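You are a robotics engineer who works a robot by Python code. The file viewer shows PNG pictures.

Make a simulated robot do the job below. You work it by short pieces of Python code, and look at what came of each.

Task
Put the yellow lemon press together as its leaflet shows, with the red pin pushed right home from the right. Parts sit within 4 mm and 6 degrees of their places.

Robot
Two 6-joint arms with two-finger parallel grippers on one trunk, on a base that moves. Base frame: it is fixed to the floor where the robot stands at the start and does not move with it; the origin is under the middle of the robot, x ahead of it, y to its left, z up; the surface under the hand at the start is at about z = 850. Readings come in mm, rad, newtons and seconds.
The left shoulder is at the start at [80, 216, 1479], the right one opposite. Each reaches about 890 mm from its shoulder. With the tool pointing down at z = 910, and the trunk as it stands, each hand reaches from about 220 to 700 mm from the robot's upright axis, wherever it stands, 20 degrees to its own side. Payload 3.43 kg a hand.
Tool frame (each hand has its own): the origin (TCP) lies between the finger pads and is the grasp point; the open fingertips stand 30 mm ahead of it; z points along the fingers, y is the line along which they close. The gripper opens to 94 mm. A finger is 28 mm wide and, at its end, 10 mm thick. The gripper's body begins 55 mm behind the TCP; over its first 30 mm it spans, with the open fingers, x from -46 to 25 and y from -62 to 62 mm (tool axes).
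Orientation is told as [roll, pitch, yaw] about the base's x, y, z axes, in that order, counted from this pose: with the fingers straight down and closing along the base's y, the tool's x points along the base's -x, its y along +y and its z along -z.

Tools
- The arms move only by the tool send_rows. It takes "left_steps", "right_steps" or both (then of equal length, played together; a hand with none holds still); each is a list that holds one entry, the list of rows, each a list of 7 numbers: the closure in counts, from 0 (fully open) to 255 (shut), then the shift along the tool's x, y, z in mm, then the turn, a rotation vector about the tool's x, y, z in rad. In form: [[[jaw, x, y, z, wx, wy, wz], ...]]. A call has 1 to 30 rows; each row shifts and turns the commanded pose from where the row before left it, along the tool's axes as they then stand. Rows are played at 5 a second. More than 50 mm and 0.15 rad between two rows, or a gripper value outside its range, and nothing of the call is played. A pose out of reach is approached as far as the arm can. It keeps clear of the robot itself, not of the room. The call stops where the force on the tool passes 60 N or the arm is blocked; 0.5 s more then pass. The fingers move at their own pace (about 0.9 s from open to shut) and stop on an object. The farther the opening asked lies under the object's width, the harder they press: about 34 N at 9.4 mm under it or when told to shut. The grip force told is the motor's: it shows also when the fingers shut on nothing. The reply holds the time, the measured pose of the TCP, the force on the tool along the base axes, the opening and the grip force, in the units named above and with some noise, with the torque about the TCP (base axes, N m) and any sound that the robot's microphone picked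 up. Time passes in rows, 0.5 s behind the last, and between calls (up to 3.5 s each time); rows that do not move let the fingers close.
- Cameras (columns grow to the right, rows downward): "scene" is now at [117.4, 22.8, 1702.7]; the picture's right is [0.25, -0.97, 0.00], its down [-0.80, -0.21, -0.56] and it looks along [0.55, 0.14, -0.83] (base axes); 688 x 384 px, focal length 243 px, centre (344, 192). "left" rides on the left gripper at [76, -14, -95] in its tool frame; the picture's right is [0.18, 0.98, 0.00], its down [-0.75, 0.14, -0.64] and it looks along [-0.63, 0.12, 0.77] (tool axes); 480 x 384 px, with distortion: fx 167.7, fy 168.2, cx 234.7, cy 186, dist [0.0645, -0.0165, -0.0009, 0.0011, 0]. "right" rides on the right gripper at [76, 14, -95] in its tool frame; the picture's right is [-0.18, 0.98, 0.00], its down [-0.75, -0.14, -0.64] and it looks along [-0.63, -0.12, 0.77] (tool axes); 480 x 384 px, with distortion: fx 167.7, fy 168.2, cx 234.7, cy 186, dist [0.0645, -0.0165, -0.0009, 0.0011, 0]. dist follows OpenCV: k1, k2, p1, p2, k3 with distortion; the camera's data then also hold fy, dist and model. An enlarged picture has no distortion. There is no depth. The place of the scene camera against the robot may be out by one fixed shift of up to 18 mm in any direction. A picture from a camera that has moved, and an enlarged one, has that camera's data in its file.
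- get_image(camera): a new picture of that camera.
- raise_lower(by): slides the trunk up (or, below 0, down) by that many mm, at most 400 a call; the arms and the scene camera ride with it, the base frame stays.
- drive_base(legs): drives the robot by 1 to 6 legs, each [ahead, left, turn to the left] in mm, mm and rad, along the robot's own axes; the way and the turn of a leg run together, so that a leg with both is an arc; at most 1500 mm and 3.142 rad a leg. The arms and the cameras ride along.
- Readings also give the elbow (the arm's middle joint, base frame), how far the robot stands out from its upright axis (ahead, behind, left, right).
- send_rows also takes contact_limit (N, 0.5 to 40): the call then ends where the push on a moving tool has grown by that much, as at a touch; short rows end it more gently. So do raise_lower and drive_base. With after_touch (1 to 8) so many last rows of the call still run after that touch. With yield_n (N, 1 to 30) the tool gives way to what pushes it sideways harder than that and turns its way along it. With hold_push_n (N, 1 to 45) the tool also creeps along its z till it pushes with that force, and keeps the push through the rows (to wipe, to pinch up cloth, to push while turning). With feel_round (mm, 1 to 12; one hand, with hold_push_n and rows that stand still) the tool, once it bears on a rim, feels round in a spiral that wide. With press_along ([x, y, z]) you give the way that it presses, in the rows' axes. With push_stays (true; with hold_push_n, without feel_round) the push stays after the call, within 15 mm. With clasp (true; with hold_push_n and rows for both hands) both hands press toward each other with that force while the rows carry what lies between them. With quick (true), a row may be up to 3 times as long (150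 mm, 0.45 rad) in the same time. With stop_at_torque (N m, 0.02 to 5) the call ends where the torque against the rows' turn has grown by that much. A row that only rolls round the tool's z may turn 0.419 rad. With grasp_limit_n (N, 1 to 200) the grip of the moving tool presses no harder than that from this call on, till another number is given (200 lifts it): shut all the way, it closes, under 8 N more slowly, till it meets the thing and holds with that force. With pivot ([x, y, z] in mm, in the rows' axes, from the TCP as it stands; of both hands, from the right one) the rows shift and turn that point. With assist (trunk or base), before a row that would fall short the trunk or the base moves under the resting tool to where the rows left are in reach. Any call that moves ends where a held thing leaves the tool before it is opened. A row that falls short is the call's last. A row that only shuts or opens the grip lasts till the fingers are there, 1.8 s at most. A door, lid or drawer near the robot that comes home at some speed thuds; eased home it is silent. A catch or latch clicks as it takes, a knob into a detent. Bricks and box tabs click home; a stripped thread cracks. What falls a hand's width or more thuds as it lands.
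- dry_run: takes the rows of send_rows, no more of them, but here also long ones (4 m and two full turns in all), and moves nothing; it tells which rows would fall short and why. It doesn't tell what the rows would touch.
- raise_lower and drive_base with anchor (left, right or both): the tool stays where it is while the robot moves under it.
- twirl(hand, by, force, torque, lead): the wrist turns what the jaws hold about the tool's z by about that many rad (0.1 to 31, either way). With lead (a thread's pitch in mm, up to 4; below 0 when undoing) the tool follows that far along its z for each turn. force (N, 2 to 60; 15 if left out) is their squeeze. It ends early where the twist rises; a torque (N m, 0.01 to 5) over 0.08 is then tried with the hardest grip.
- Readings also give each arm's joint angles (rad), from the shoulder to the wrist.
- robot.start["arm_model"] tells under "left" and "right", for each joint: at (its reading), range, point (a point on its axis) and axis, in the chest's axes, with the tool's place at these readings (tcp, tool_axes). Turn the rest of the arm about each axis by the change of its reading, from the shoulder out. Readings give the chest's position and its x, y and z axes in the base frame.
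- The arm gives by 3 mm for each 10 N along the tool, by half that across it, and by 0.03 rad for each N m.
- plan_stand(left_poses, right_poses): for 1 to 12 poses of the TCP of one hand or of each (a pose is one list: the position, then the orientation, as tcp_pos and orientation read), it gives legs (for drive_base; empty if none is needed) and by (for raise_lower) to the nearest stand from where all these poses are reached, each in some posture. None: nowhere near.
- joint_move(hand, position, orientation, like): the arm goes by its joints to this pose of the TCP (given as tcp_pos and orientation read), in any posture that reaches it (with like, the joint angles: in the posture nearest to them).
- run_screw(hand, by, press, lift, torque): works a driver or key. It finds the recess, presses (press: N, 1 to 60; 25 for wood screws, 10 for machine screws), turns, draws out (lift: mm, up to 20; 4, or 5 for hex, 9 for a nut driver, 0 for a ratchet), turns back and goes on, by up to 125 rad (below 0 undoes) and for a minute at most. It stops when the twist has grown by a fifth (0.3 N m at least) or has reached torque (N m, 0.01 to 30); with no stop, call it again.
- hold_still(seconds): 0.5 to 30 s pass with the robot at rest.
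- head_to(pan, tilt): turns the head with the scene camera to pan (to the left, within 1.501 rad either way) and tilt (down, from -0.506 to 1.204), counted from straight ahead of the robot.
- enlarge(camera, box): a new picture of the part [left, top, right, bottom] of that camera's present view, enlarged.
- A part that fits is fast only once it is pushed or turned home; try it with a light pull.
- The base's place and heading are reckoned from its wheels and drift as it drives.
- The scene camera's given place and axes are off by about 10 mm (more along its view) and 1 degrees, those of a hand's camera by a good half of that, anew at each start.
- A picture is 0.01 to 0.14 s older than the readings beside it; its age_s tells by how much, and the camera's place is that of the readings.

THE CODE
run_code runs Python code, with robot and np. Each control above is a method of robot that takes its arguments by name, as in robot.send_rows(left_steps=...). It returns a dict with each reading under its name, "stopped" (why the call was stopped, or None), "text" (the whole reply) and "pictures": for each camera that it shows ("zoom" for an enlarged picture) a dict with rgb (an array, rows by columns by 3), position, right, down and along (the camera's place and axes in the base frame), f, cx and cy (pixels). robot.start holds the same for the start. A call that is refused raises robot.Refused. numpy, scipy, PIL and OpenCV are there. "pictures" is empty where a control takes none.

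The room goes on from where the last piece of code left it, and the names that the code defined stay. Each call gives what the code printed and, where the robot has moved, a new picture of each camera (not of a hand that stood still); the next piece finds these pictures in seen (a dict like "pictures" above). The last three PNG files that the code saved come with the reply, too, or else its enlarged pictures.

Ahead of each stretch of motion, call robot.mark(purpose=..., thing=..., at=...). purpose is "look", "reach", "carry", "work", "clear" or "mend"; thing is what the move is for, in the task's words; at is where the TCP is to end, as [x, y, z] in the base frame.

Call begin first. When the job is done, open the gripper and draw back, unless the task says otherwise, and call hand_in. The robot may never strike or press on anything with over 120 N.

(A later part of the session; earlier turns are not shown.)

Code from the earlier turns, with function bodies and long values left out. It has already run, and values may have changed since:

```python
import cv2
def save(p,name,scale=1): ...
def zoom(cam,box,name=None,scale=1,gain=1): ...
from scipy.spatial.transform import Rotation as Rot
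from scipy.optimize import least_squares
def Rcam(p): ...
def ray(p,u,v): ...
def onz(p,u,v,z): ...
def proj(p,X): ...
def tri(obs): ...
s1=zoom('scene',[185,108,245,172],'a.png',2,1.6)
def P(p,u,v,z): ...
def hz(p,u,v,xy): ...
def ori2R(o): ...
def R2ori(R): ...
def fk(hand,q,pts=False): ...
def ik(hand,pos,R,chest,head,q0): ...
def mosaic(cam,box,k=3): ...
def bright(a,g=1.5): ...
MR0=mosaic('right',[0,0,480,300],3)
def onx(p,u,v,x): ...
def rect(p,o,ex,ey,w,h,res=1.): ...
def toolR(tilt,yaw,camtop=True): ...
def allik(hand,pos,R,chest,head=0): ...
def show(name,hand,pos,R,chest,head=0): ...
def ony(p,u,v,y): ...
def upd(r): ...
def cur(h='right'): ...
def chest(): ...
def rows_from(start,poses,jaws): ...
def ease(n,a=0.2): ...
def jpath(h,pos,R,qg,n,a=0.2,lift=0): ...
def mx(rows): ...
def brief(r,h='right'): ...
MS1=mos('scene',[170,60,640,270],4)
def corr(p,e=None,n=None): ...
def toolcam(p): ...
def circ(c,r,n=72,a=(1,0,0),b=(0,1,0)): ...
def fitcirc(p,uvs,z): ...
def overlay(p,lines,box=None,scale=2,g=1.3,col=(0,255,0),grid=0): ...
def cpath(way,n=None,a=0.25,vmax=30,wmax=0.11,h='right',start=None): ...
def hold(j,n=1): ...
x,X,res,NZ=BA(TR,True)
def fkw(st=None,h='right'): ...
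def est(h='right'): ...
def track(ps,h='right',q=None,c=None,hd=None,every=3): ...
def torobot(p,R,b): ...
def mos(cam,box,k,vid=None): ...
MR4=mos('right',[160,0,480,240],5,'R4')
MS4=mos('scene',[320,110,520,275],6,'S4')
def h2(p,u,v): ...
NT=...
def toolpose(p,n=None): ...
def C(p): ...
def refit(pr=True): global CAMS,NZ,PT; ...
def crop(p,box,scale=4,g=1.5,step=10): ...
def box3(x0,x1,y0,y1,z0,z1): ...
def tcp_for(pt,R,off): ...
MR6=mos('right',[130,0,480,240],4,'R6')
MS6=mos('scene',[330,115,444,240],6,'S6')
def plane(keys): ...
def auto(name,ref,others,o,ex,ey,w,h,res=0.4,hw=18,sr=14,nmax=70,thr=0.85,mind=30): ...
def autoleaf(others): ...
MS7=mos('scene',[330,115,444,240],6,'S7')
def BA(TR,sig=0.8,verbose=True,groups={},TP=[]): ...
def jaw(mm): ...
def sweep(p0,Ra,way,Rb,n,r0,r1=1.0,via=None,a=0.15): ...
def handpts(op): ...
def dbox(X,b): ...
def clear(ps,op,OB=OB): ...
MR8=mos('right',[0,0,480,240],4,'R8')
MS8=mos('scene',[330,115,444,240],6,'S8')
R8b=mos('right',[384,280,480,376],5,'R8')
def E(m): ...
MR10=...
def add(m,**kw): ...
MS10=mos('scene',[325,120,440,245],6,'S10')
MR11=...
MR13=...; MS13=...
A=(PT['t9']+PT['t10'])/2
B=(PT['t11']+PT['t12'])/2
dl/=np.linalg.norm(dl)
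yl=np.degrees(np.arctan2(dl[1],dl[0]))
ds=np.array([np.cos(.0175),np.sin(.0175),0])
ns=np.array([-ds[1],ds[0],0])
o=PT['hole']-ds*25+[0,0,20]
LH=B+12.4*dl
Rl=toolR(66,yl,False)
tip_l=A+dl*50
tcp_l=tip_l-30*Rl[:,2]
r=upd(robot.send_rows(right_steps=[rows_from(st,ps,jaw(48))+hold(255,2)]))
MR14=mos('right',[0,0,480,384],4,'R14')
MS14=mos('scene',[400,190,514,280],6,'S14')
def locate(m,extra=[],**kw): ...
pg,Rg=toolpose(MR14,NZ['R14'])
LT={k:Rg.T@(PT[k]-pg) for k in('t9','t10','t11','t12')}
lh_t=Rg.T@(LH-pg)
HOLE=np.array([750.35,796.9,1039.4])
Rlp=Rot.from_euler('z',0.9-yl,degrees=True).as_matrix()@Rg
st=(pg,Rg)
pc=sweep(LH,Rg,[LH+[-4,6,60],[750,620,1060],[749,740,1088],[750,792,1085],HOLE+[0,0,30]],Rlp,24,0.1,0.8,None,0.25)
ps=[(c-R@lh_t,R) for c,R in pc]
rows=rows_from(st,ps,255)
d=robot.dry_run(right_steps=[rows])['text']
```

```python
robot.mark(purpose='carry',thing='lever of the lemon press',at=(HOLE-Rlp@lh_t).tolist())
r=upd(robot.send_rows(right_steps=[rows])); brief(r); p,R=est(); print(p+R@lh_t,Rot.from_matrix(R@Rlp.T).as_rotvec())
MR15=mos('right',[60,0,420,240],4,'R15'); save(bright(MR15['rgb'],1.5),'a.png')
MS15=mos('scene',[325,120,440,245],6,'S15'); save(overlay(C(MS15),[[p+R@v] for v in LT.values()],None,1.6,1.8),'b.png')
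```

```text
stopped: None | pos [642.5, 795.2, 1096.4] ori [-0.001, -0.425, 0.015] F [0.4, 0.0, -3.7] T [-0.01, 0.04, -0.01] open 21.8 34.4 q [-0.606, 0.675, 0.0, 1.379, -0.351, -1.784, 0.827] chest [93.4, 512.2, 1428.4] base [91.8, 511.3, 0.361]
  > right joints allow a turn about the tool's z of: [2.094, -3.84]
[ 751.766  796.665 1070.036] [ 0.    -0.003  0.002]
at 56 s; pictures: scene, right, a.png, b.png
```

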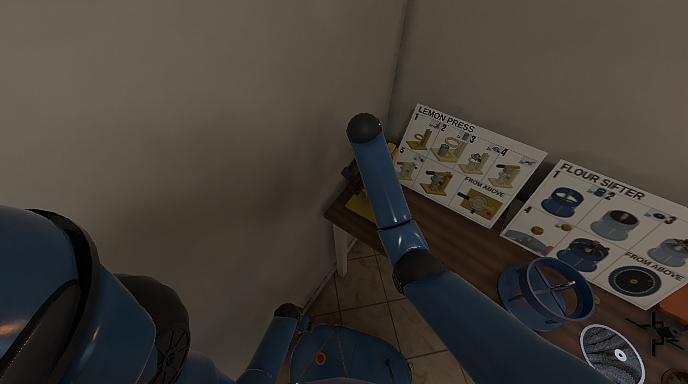

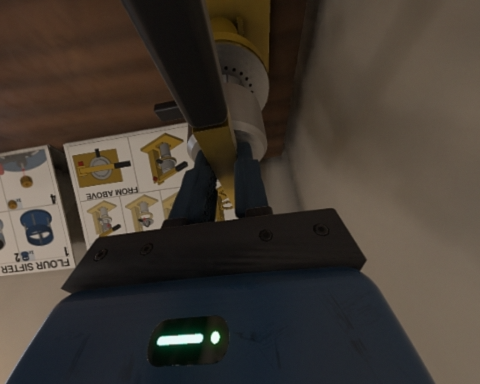

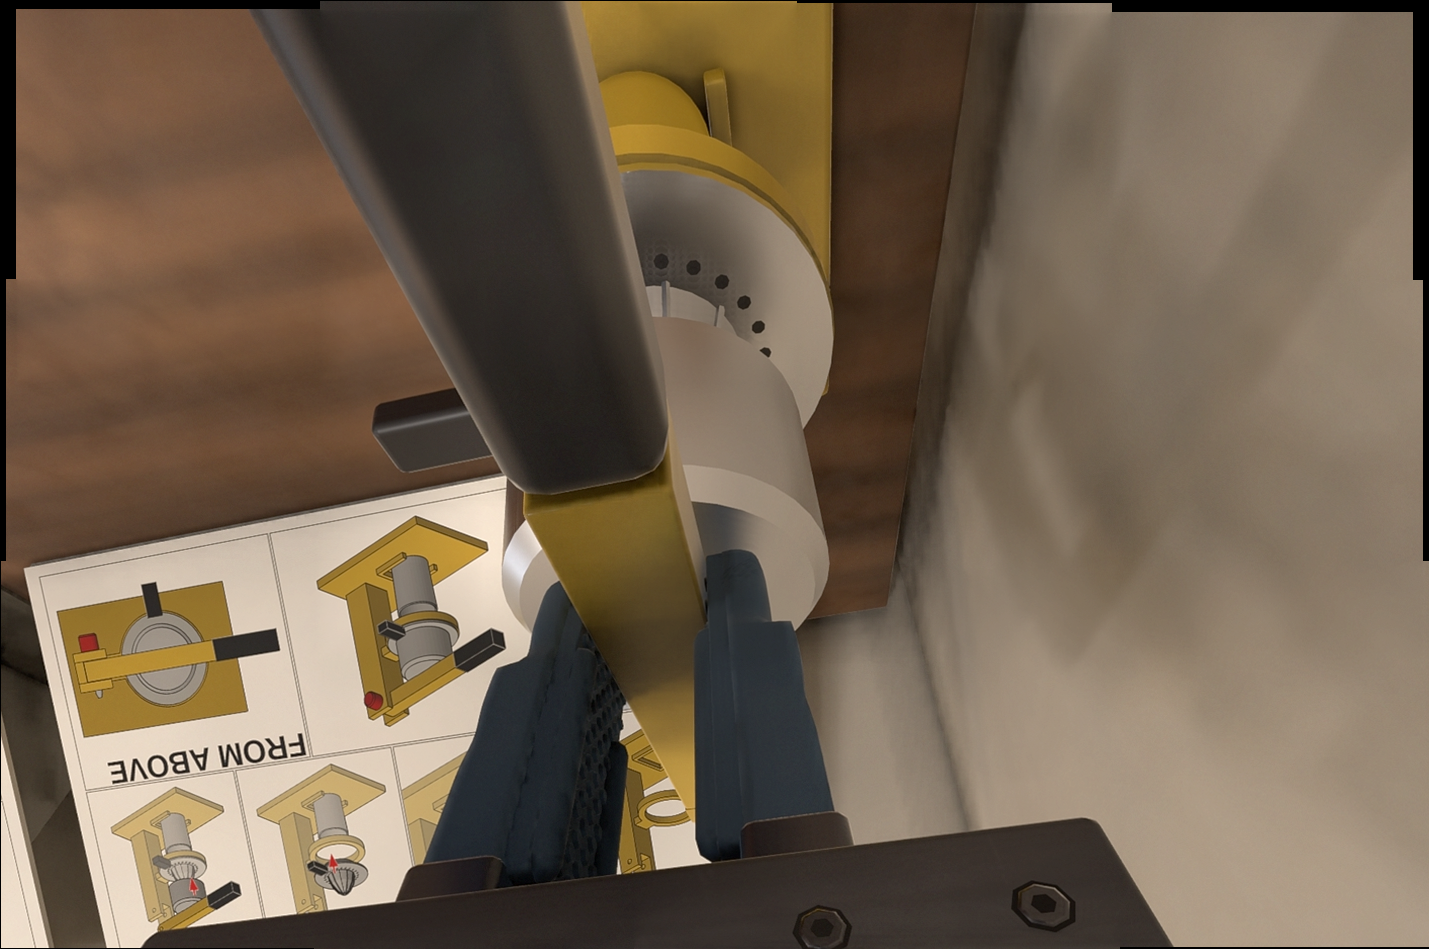

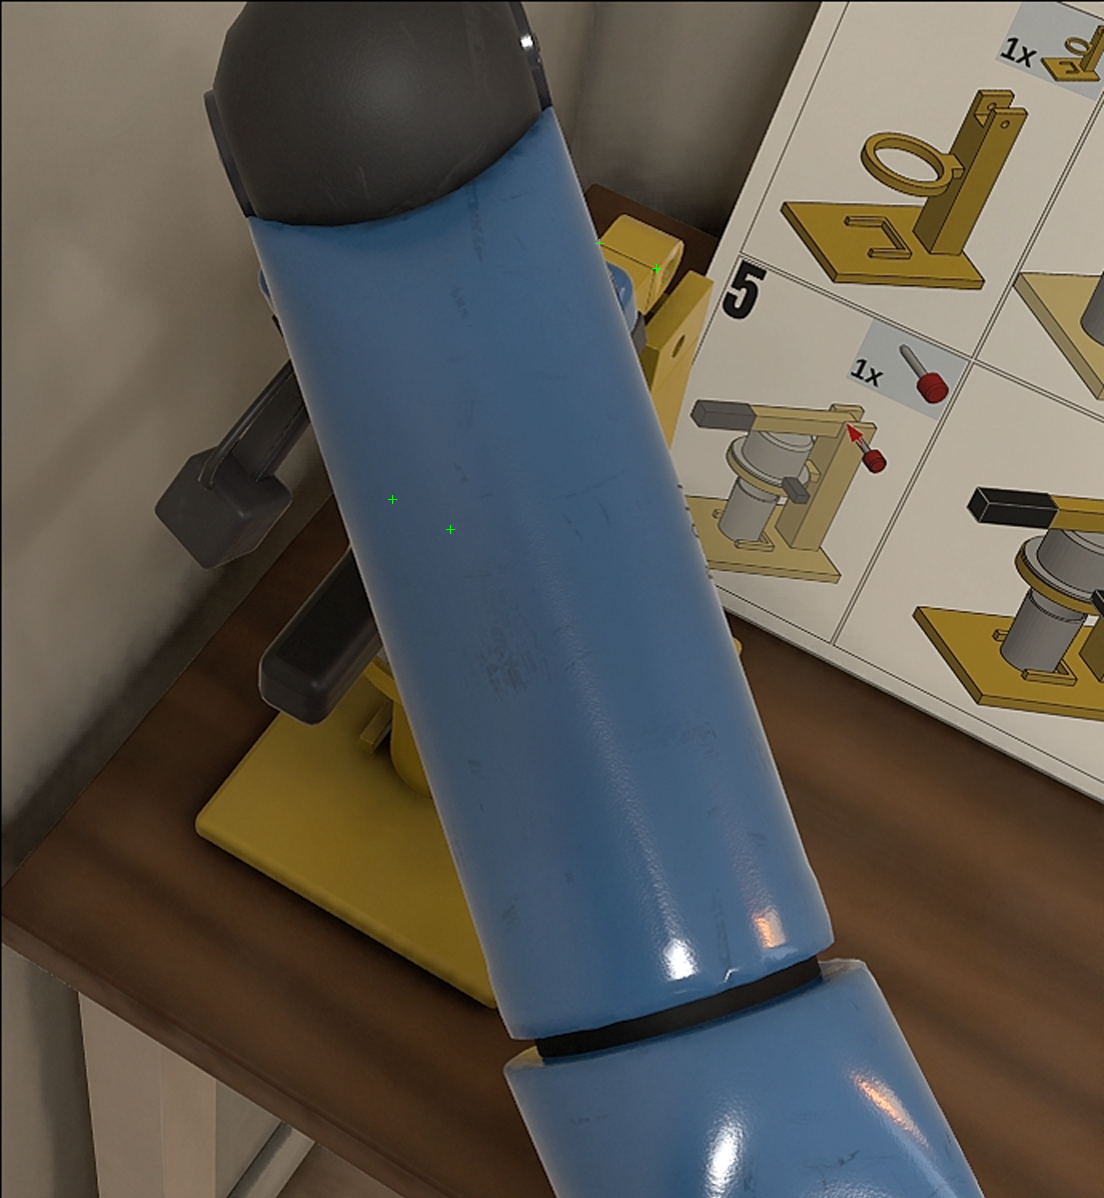

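```python
add(MR15,l1=(276,628.5),l2=(222.5,581.5),l3=(415,516),l4=(488,548))
refit(False); autoleaf([MS1,MR0,MR4,MR6,MS6,MS7,MS8,MR8,MR10,MS10,MR11,MR13,MS13,MR14,MS14,MR15,MS15]); refit(False)
p,R=toolpose(MR15,NZ['R15']); print('eye',p+R@lh_t,'dir',R@Rg.T@dl,'t12',p+R@LT['t12'],'hole',PT['hole'],PT['cRFi'],PT['cLFi'])
print('grasp',toolpose(MR14,NZ['R14'])[0],pg,PT['t12'])
print('flange',fitcirc(C(MR15),[(622,171),(690,172),(750,195),(800,245),(829,305),(828,370),(805,425)],976.8))
L=[[p+R@LT['t12']],[PT['hole']],[PT['cRBo']]]
a=overlay(C(MS15),L,[360,115,460,245],8,1.9); save(np.hstack([a,crop(MS15,[360,115,460,245],8,1.9)]),'a.png')
```

```text
l1 [1.  2.2]; l2 [0.9 2.1]; l3 [1.8 3. ]; l4 [1.  4.1]; 
right [ 5.935  1.065 -0.409] [-4.543  7.002  3.502] sd [0.15  0.296 0.686] [0.604 0.715 1.024]
scene [-6.382 -9.53   7.346] [ -6.018 -13.516  -4.358] sd [0.782 1.047 1.46 ] [1.171 0.869 1.109]
rms 0.34719293423094766 sym (array([ 0.074,  0.016,  0.245,  0.107,  0.427, -0.301,  0.699, -0.126, -0.29 ,  1.159, -0.858]), (array([ 13.499, -47.05 ,  29.293]), array([13.789, 47.05 , 28.134]))) groups,screws [ -2.282   0.628   0.007  23.717 -63.196  39.253  21.496] tp [ 0.546  0.313  0.067  0.321 -0.39   0.042 -0.156  0.225  0.115  0.134 -0.336 -0.155  0.001 -0.128  0.125 -0.718]
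 worst t10 S4 [-0.242  2.069]
 worst t10 R0 [1.85  0.808]
 worst t11 S4 [ 1.25  -1.686]
L {'R0': 50, 'R4': 22, 'R13': 23, 'R14': 19, 'R15': 51, 'S1': 75, 'S10': 12, 'S13': 26, 'S15': 27, 'S14': 10, 'S6': 18, 'S8': 11, 'R8': 3, 'R10': 6, 'R6': 3, 'R11': 18, 'S7': 15}
right [ 5.857  1.061 -0.772] [-4.822  7.366  3.517] sd [0.144 0.293 0.676] [0.585 0.672 0.955]
scene [-6.519 -9.521  6.605] [ -5.86  -13.408  -4.478] sd [0.767 1.002 1.363] [1.107 0.837 1.056]
rms 0.4082128470353923 sym (array([ 0.156,  0.047,  0.346,  0.132,  0.537, -0.286,  0.786, -0.113, -0.339,  1.238, -1.059]), (array([ 13.682, -47.05 ,  29.03 ]), array([14.02 , 47.05 , 27.793]))) groups,screws [ -2.11   -0.191   0.007  23.897 -63.46   39.281  21.512] tp [ 0.502  0.256  0.025  0.265 -0.425 -0.011 -0.19   0.173  0.103  0.1   -0.353 -0.19  -0.016 -0.152  0.102 -0.745]
 worst autoL37 R0 [-6.117  1.164]
 worst autoL37 R4 [-0.275  3.743]
 worst autoL37 R13 [3.146 2.617]
eye [ 751.301  797.451 1069.46 ] dir [1.    0.018 0.002] t12 [ 739.28   786.556 1080.432] hole [ 750.839  775.757 1039.254] [ 733.207  784.997 1053.076] [ 731.852  808.88  1053.07 ]
grasp [658.828 492.199 936.326] [658.633 492.237 936.981] [753.098 515.229 921.081]
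flange (array([665.95, 796.24,  50.42]), np.float64(0.38))
at 56 s; pictures: a.png
```

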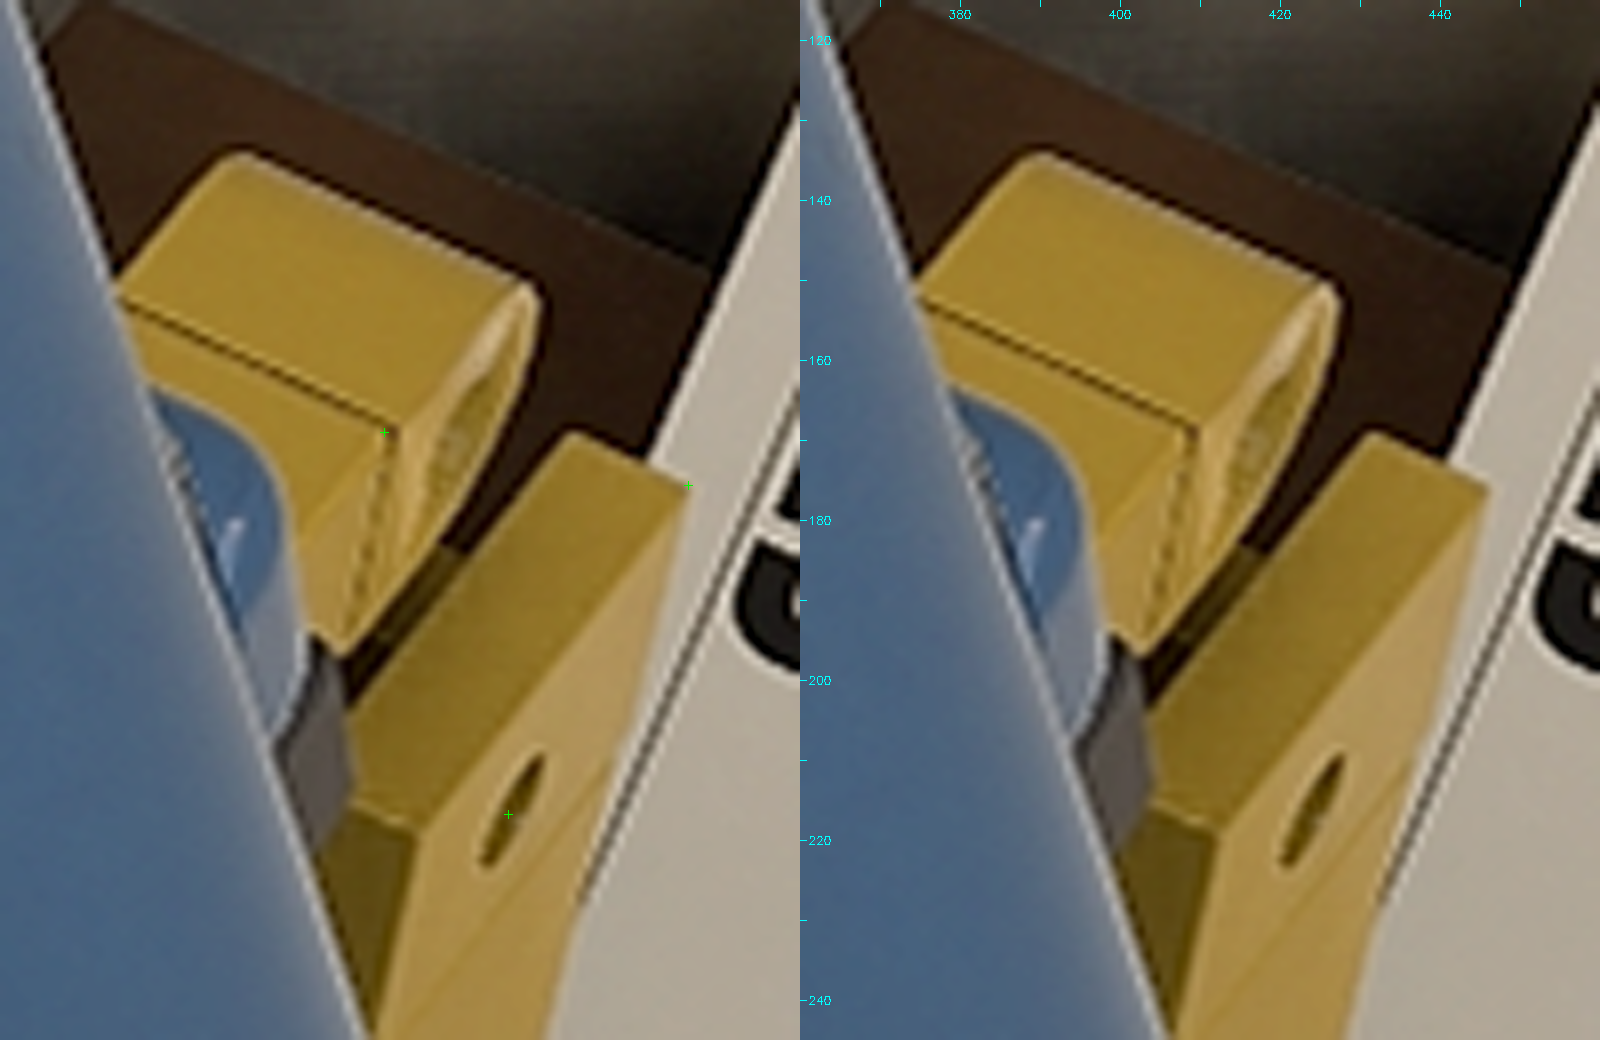

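```python
print(onz(C(MS15),410,168.7,1080.6)-(p+R@LT['t12']))
st=est()
ps=[(st[0]+[x,y,-d],st[1]) for x,y,d in[(-1.2,.1,1.5),(-1.7,.1,4),(-1.7,.1,7),(-1.7,.1,11),(-1.7,.1,15.5),(-1.7,.1,20),(-1.7,.1,24),(-1.7,.1,27),(-1.7,.1,29),(-1.7,.1,30.5),(-1.7,.1,32),(-1.7,.1,33.5)]]
r=upd(robot.send_rows(right_steps=[rows_from(st,ps,255)],contact_limit=5)); brief(r); p,R=est(); print(p+R@lh_t)
MR16=mos('right',[60,0,420,240],4,'R16'); save(bright(MR16['rgb'],1.5),'a.png')
MS16=mos('scene',[325,120,440,245],6,'S16'); save(crop(MS16,[360,135,460,265],8,1.9),'b.png')
```

```text
[ 0.651 -0.756  0.168]
stopped: stopped in row 6 (right hand): the force on the tool changed by as much as was asked; the commanded pose now lies on the row's line, as far along as the tool got | pos [642.7, 794.2, 1088.8] ori [-0.004, -0.428, 0.018] F [-0.7, 0.2, -2.0] T [-0.04, -0.17, 0.0] open 21.8 34.1 q [-0.609, 0.661, 0.0, 1.375, -0.356, -1.768, 0.834] chest [94.6, 514.0, 1428.3] base [91.9, 511.3, 0.361]
  > right joints allow a turn about the tool's z of: [2.094, -3.84]
  > stopped in row 6 (right hand): the force on the tool changed by as much as was asked; the commanded pose now lies on the row's line, as far along as the tool got
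[ 751.73   796.437 1062.156]
at 58 s; pictures: scene, right, a.png, b.png
```

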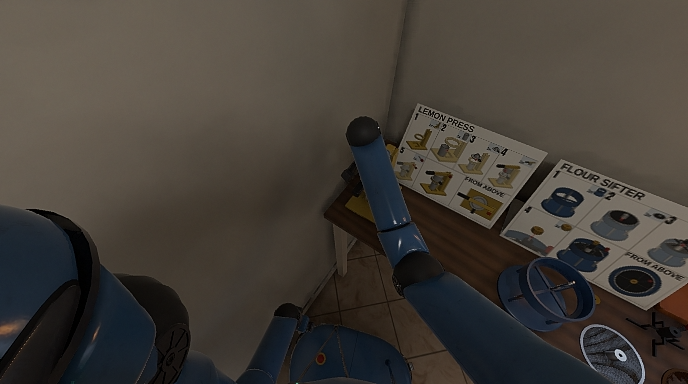

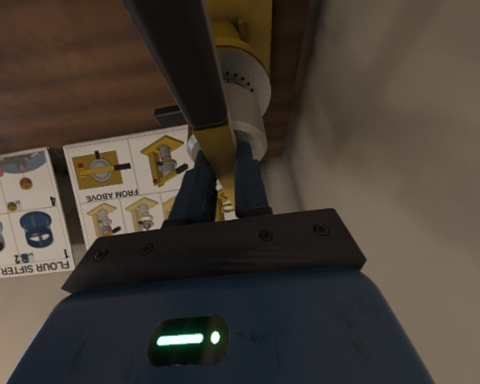

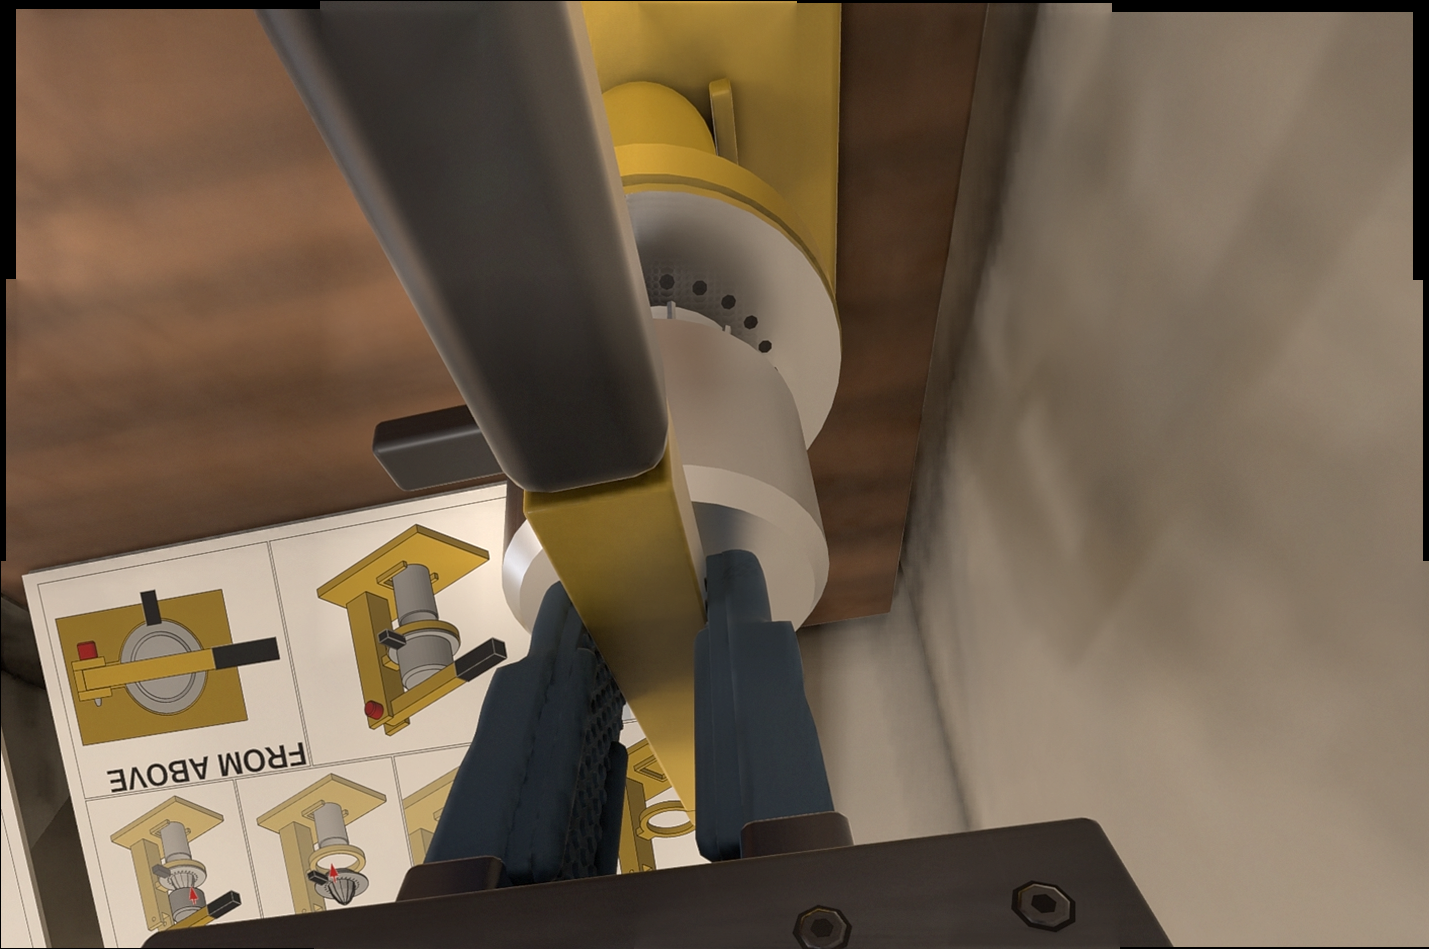

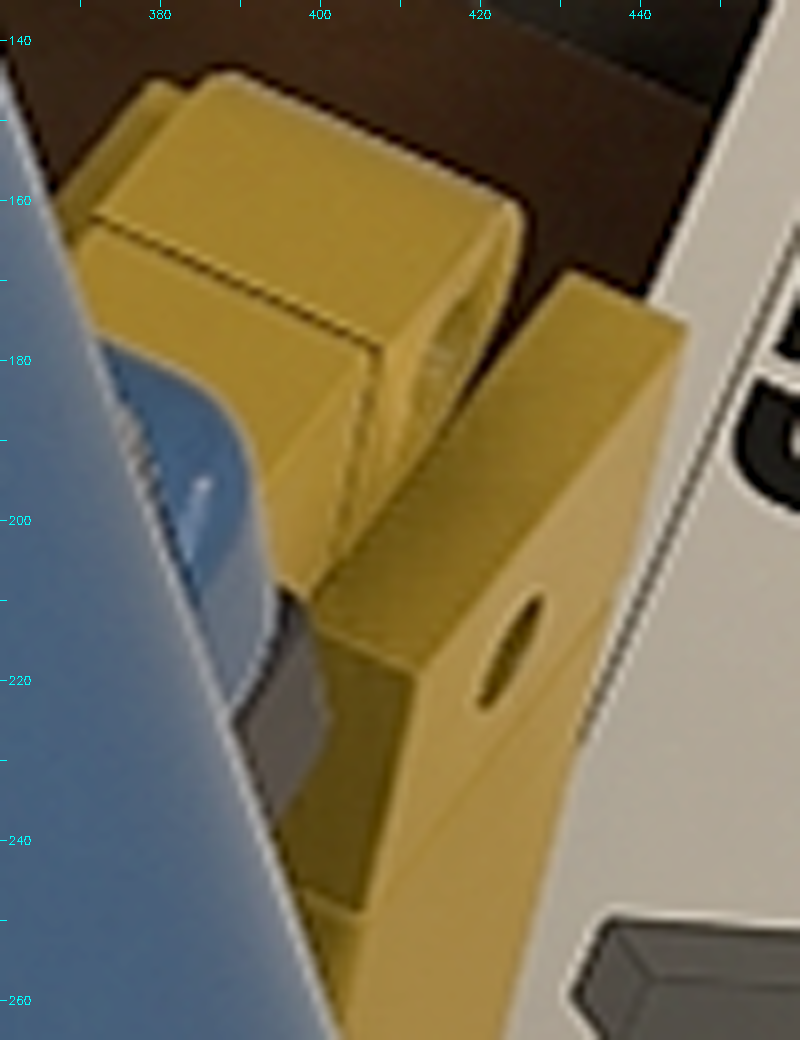

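```python
locate(MS16,hole=(423.8,216.5),cRBo=(446.3,175.8),cRFo=(412.3,219.3),cLBo=(379,144.3))
locate(MR16,l1=(276,637.5),l2=(222,589.5),l3=(416,524),l4=(489,556))
p,R=toolpose(MR16,NZ['R16']); print('eye',p+R@lh_t,p+R@LT['t12'],p+R@LT['t11'],R@Rg.T@dl)
for z in(1073,1075): print(onz(C(MS16),407.7,178.8,z),onz(C(MS16),371.3,162,z))
print(onz(C(MS16),430.7,168.5,1053.1),onz(C(MS13),170+566/2.5,130+203/2.5,1053.1),onz(C(MS13),170+474/2.5,130+161/2.5,1053.1),onz(C(MS13),170+561/2.5,130+53/2.5,1053.1))
```

```text
S16 shift [0.005 0.009 0.001] [ 0.006 -0.01   0.023] res [-0.1 -0.1 -0.1 -0.2  0.1  0.   0.   0.2]
R16 shift [-0.034 -0.106  0.122] [ 0.3   -0.067 -0.575] res [-0.2 -0.7 -0.3 -0.4  0.1 -0.2  0.3  1.4]
eye [ 751.19   796.553 1062.568] [ 739.106  785.695 1073.507] [ 738.339  807.022 1073.433] [1.    0.017 0.006]
[ 739.505  785.633 1073.   ] [ 739.041  807.984 1073.   ]
[ 737.645  784.948 1075.   ] [ 737.183  807.222 1075.   ]
[ 772.372  785.797 1053.1  ] [ 733.328  785.503 1053.1  ] [ 732.51   808.394 1053.1  ] [ 772.713  809.131 1053.1  ]
at 58 s; pictures: none, as the robot has not moved
```

```python
st=est()
ps=[(st[0]+[x,y,-d],st[1]) for x,y,d in[(-.4,.9,-.5),(-.6,1.0,0.5),(-.6,1.0,2.5),(-.6,1.0,5.5),(-.6,1.0,9.5),(-.6,1.0,14),(-.6,1.0,18),(-.6,1.0,21),(-.6,1.0,23),(-.6,1.0,24.5),(-.6,1.0,26),(-.6,1.0,27)]]
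r=upd(robot.send_rows(right_steps=[rows_from(st,ps,255)],contact_limit=5)); brief(r); p,R=est(); print(p+R@lh_t)
MR17=mos('right',[60,0,420,240],4,'R17'); save(bright(MR17['rgb'],1.5),'a.png')
MS17=mos('scene',[325,120,440,245],6,'S17'); save(crop(MS17,[350,135,460,265],8,1.9),'b.png')
```

```text
stopped: stopped in row 5 (right hand): the force on the tool changed by as much as was asked; the commanded pose now lies on the row's line, as far along as the tool got | pos [641.7, 795.8, 1086.7] ori [0.004, -0.426, 0.012] F [0.2, -0.7, -4.1] T [0.02, -0.01, -0.02] open 21.8 33.6 q [-0.609, 0.66, 0.0, 1.377, -0.349, -1.765, 0.841] chest [95.0, 514.3, 1428.3] base [91.9, 511.3, 0.362]
  > right joints allow a turn about the tool's z of: [2.094, -3.84]
  > stopped in row 5 (right hand): the force on the tool changed by as much as was asked; the commanded pose now lies on the row's line, as far along as the tool got
[ 750.963  797.933 1060.671]
at 59 s; pictures: scene, a.png, b.png
```

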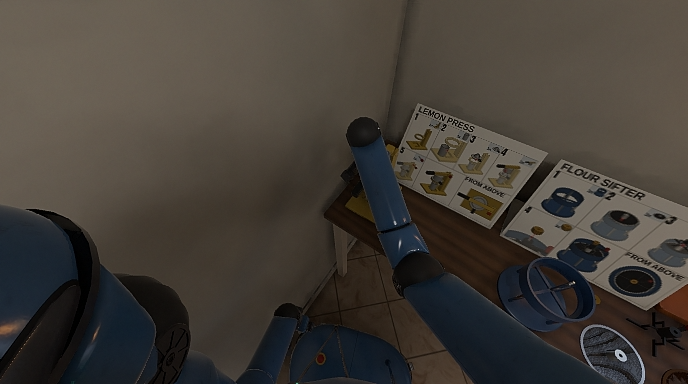

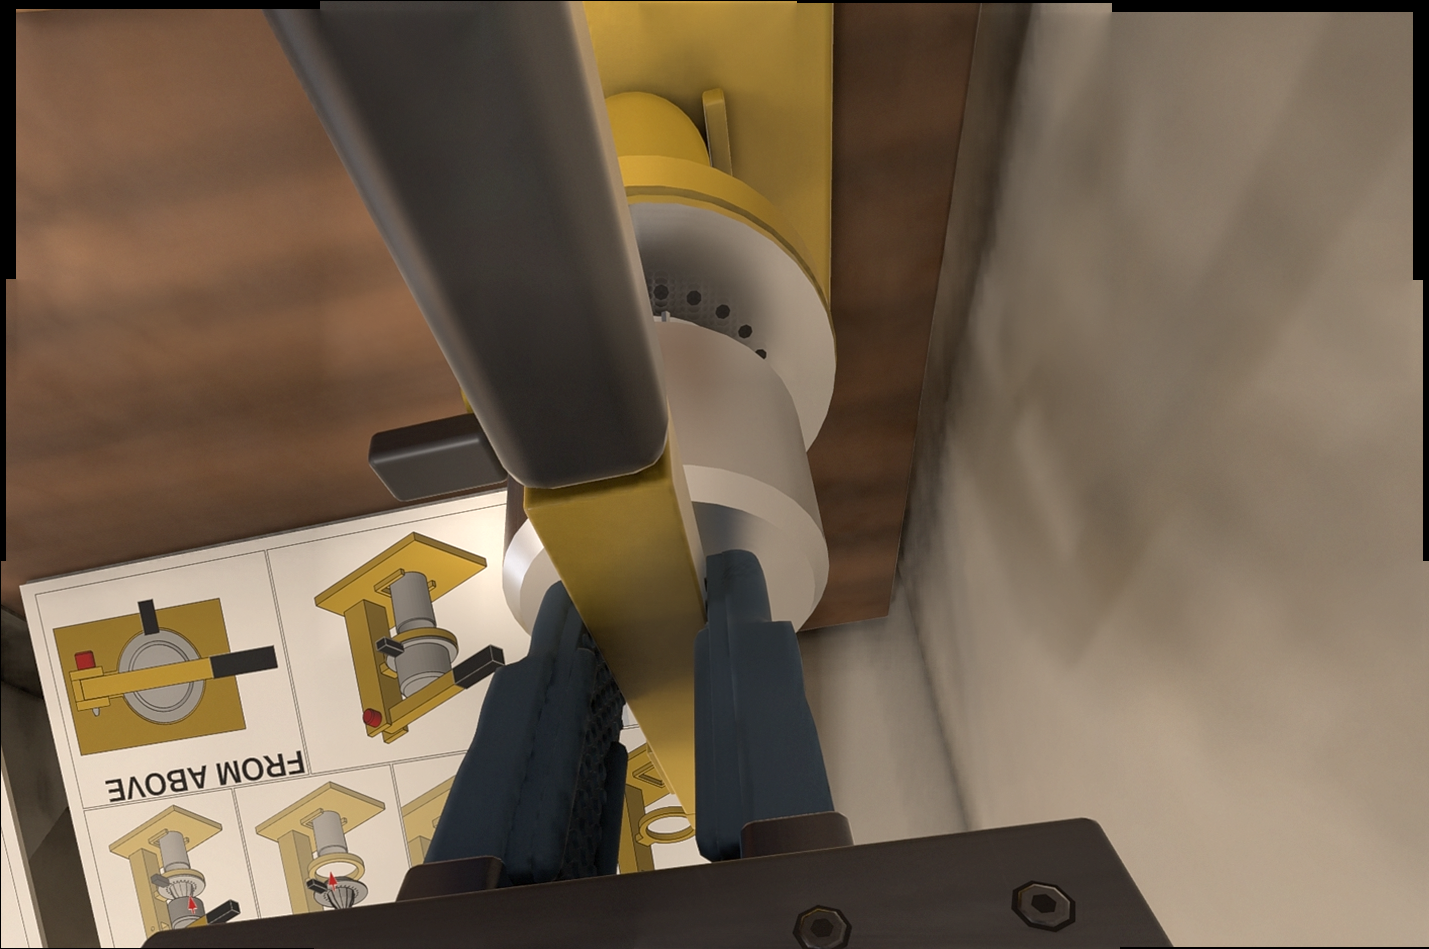

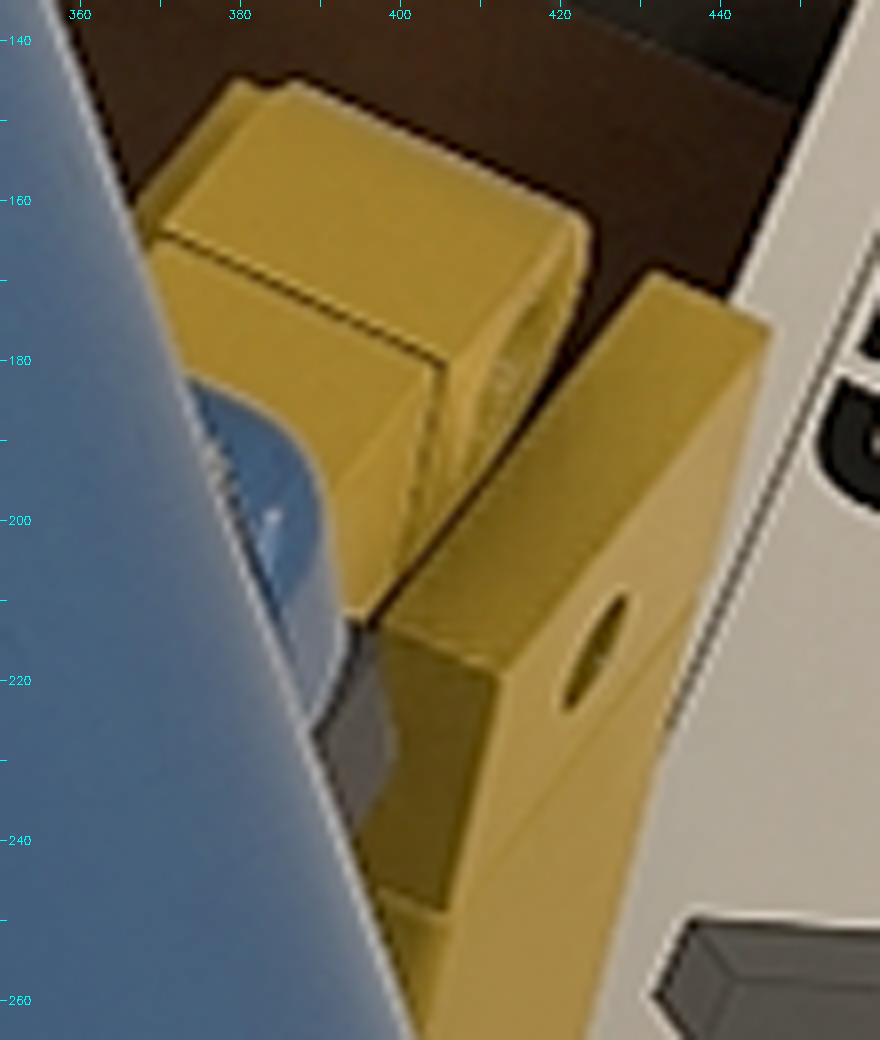

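```python
locate(MS17,hole=(424.2,216.5),cRBo=(446.6,175.8),cRFo=(412.6,219.3),cLBo=(379.5,144.3))
locate(MR17,l1=(273.5,645.5),l2=(219.5,598),l3=(413,532),l4=(487,564.5))
locate(MS13,hole=(170+634/2.5,130+216/2.5),cRBo=(170+690/2.5,130+113/2.5),cRFo=(170+605/2.5,130+221/2.5),cLBo=(170+523/2.5,130+36/2.5))
p,R=toolpose(MR17,NZ['R17']); print('eye',p+R@lh_t,p+R@LT['t12'],R@Rg.T@dl,R@Rg.T@[0,0,1])
# pitch in the hand, from the handle's outline and the joint line
for m,uv,uv2 in((MR15,(250,10),(686,809)),(MR16,(256,10),(686,811)),(MR17,(265,10),(686,815))):
    tc=corr(toolcam(m)); print(ony(tc,*uv,-12),ony(tc,*uv2,-10.6))
save(np.hstack([crop(m,[660,780,720,850],7,1.6) for m in(MR15,MR16,MR17)]),'b.png')
ims=[]
for m,z in((MS13,1053.1),(MS16,1053.1),(MS17,1053.1),(MS17,1075)):
    a=bright(rect(C(m),np.array([750.4,797,z])+ds*28+ns*25,-ns,-ds,50,52,0.1),2.2).copy()
    for y in(-11.5,11.5): cv2.line(a,(int((25-y)*10),0),(int((25-y)*10),40),(0,255,0),1);cv2.line(a,(int((25-y)*10),480),(int((25-y)*10),520),(0,255,0),1)
    ims.append(a)
save(np.vstack([np.hstack(ims[:2]),np.hstack(ims[2:])]),'a.png')
```

```text
S17 shift [ 0.006 -0.017 -0.004] [-0.04  -0.005 -0.015] res [-0.1 -0.1 -0.  -0.2  0.1  0.1 -0.   0.2]
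R17 shift [0.496 0.32  0.114] [ 0.243 -0.435  0.572] res [ 0.3 -0.2  0.   0.1  0.2 -0.2 -0.3  0.5]
S13 shift [ 0.007 -0.04  -0.006] [-0.072 -0.008 -0.049] res [-0.  -0.2 -0.  -0.1  0.2  0.2 -0.1  0.1]
eye [ 749.831  797.672 1060.541] [ 737.743  786.76  1071.421] [1.    0.015 0.004] [-0.004 -0.006  1.   ]
[ 88.759 -12.    -19.392] [-79.388 -10.6    50.962]
[ 88.879 -12.    -18.279] [-79.403 -10.6    50.131]
[ 89.066 -12.    -16.548] [-79.434 -10.6    48.484]
at 59 s; pictures: b.png, a.png
```

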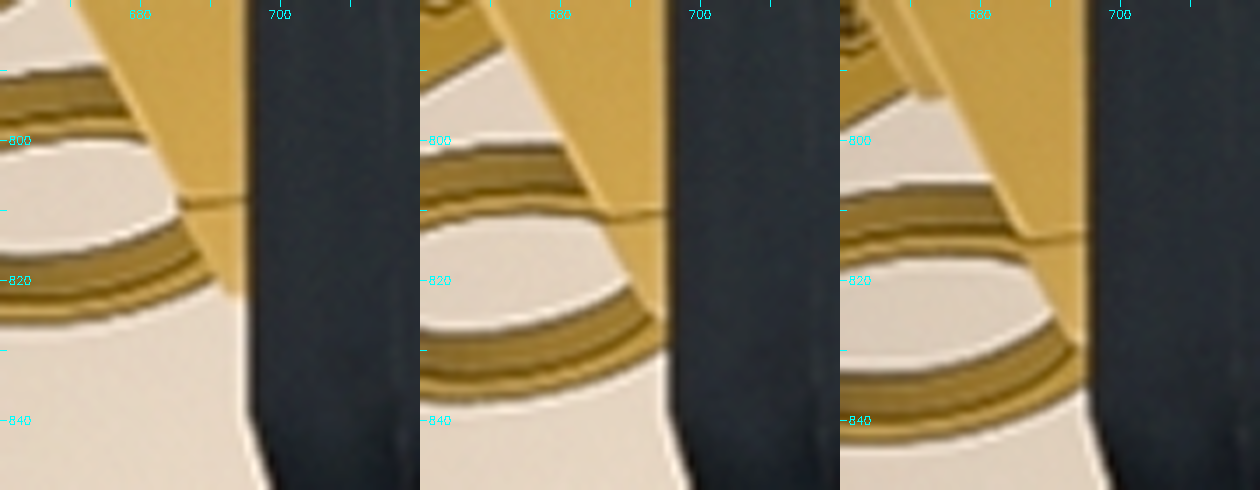

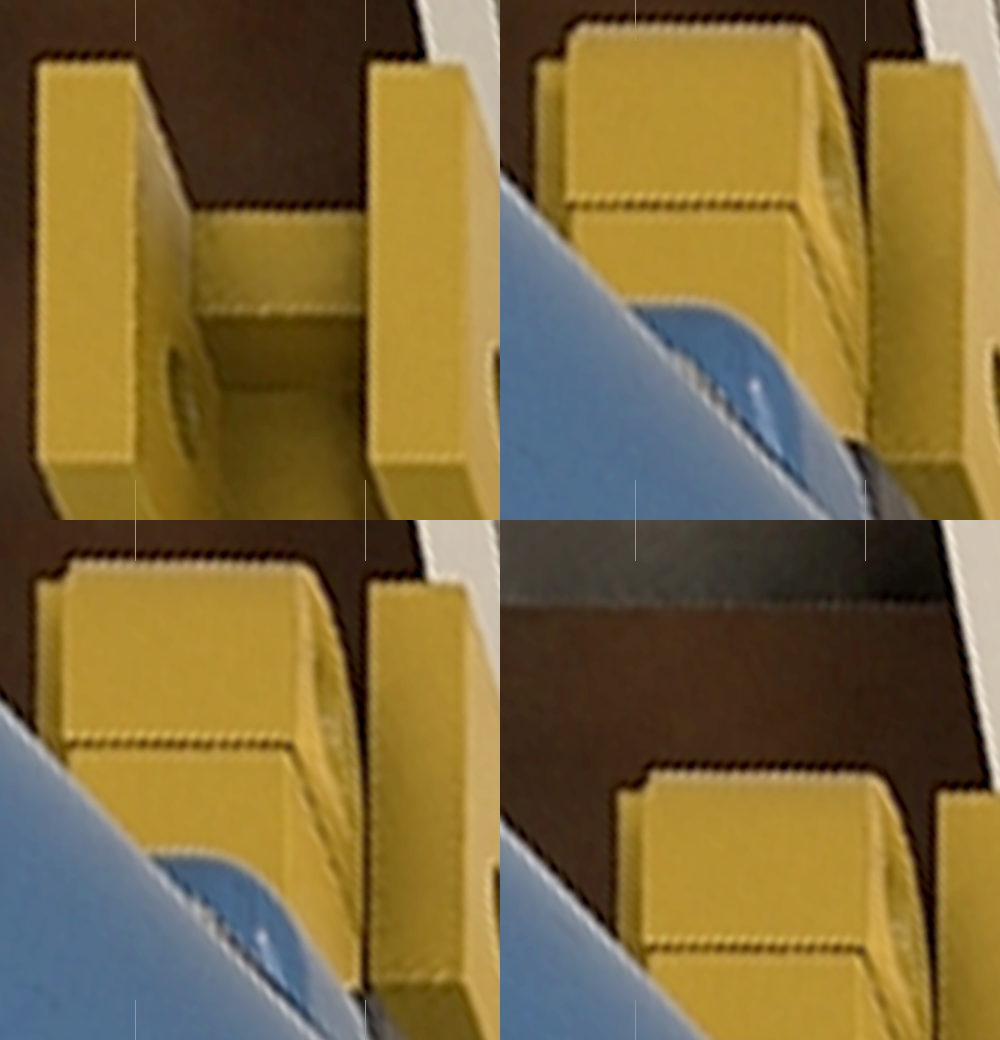

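```python
st=(p,R); e0=p+R@lh_t
ps=[]
for x,y,d,a in[(0,-.1,1,0),(0,-.15,2.5,0),(.1,-.2,4.5,.003),(.2,-.2,7.5,.008),(.3,-.2,11,.014),(.3,-.2,15,.02),(.3,-.2,18.5,.022),(.3,-.2,21.5,.022),(.3,-.2,23.5,.022),(.3,-.2,25,.022),(.3,-.2,26.5,.022)]:
    Rn=Rot.from_rotvec(ns*a).as_matrix()@R; ps.append((e0+[x,y,-d]-Rn@lh_t,Rn))
r=upd(robot.send_rows(right_steps=[rows_from(st,ps,255)],contact_limit=6)); brief(r); p,R=est(); print(p+R@lh_t)
MR18=mos('right',[60,0,420,240],4,'R18'); save(bright(MR18['rgb'],1.5),'a.png')
MS18=mos('scene',[325,120,440,245],6,'S18'); save(crop(MS18,[350,135,460,265],8,1.9),'b.png')
```

```text
stopped: None | pos [640.7, 795.0, 1065.4] ori [-0.003, -0.403, 0.012] F [0.1, -0.1, -1.2] T [0.07, 0.02, 0.0] open 21.8 34.4 q [-0.604, 0.651, 0.0, 1.321, -0.33, -1.723, 0.859] chest [93.0, 512.8, 1428.2] base [91.8, 511.2, 0.361]
  > right joints allow a turn about the tool's z of: [2.094, -3.84]
[ 749.133  796.707 1035.945]
at 62 s; pictures: scene, right, a.png, b.png
```

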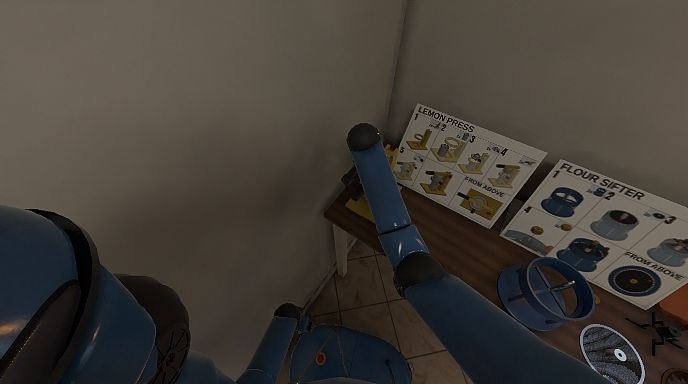

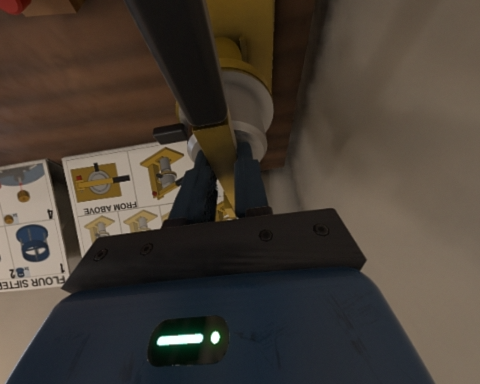

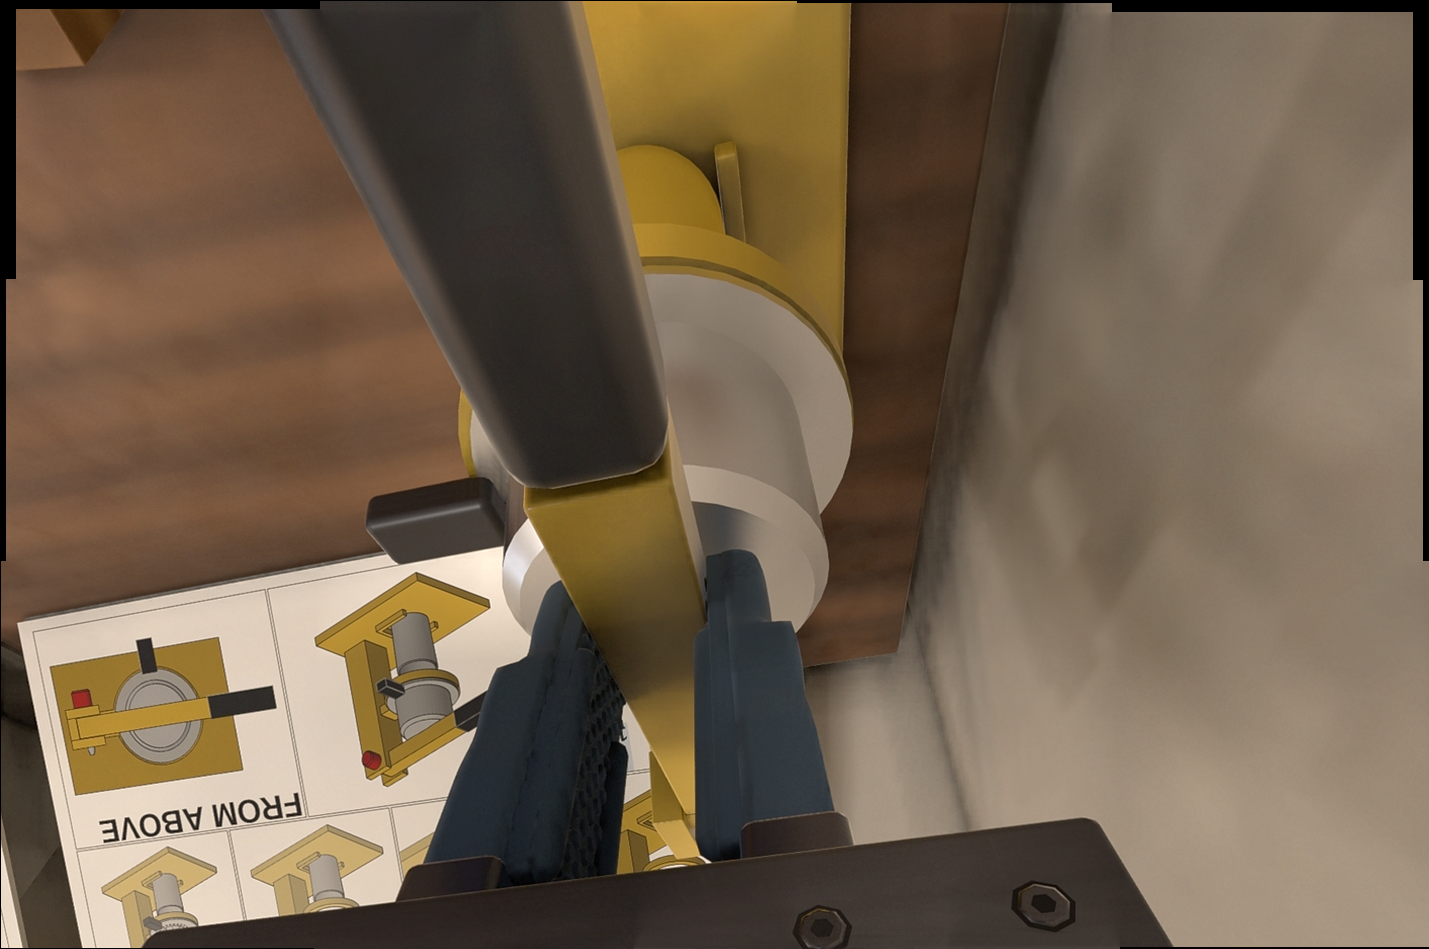

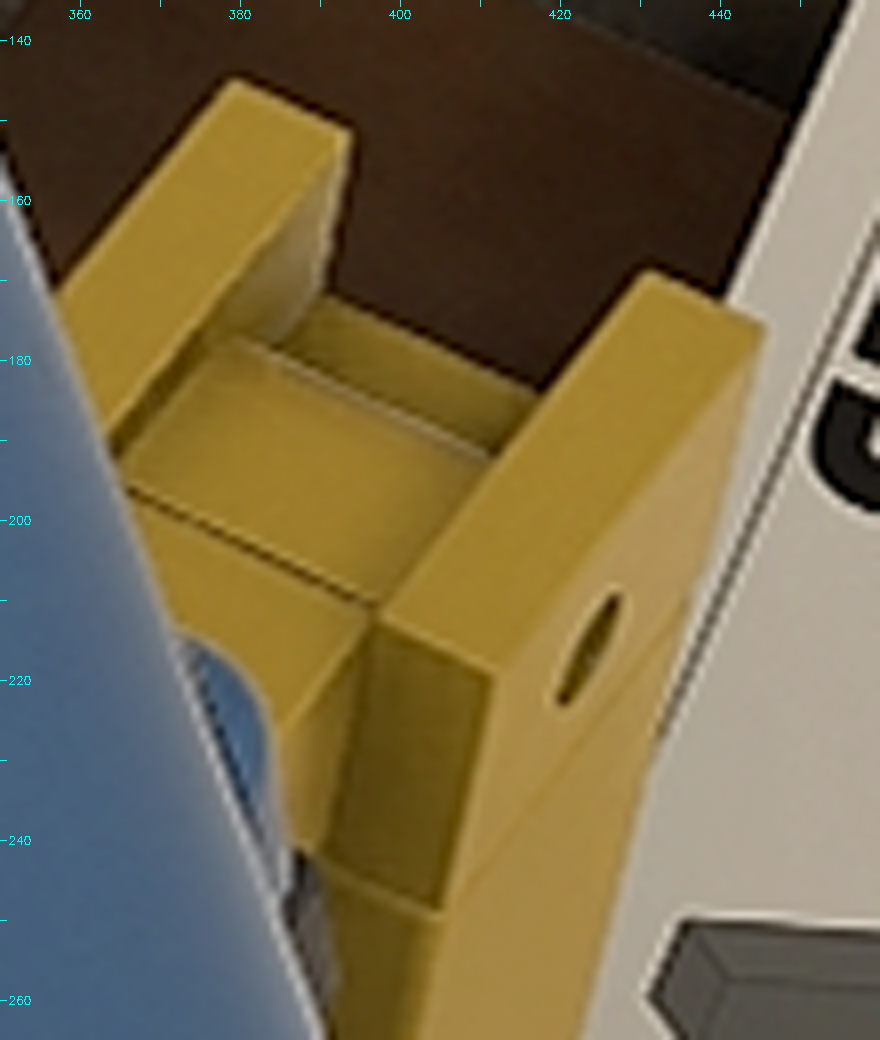

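```python
locate(MS18,hole=(423.6,216.2),cRBo=(446.0,175.5),cRFo=(412.0,219.1),cLBo=(379.0,144.1))
locate(MR18,l1=(272,686),l2=(218.5,637),l3=(416,572.5),l4=(490,604.5))
p,R=toolpose(MR18,NZ['R18']); print('eye',p+R@lh_t,p+R@LT['t12'],R@Rg.T@dl)
for z in(1049.3,1050.3): print(z,[(onz(C(MS18),*uv,z)-PT['hole'])@ds for uv in[(396,210.7),(366,196)]])
print('t9,t10',[(onz(C(MR18),*uv,z)-PT['hole'])@ds for z in(1049.3,1050.3) for uv in[(671,476),(524,508)]], -np.linalg.norm((LH-A)[:2]))
print('back stop',ony(C(MS13),170+530/2.5,130+130/2.5,808.7),ony(C(MS13),170+526/2.5,130+160/2.5,808.7))
```

```text
S18 shift [ 0.009 -0.017 -0.004] [-0.041 -0.005 -0.015] res [-0.1 -0.1 -0.  -0.2  0.1 -0.  -0.   0.3]
R18 shift [ 0.654  0.414 -0.089] [ 0.81  -0.315  0.584] res [ 0.6 -0.8  0.2 -0.2 -0.1 -0.4 -0.2  1.6]
eye [ 748.723  797.83  1036.317] [ 736.872  787.004 1047.54 ] [ 1.     0.014 -0.018]
1049.3 [np.float64(-14.099422689626127), np.float64(-13.770765661389932)]
1050.3 [np.float64(-14.995631464454185), np.float64(-14.667519468462546)]
t9,t10 [np.float64(-147.43177898435323), np.float64(-146.74818393096055), np.float64(-148.34912121077738), np.float64(-147.67465197685686)] -145.56167975510914
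back stop [ 762.354  808.7   1036.741] [ 763.657  808.7   1025.672]
at 62 s; pictures: none, as the robot has not moved
```

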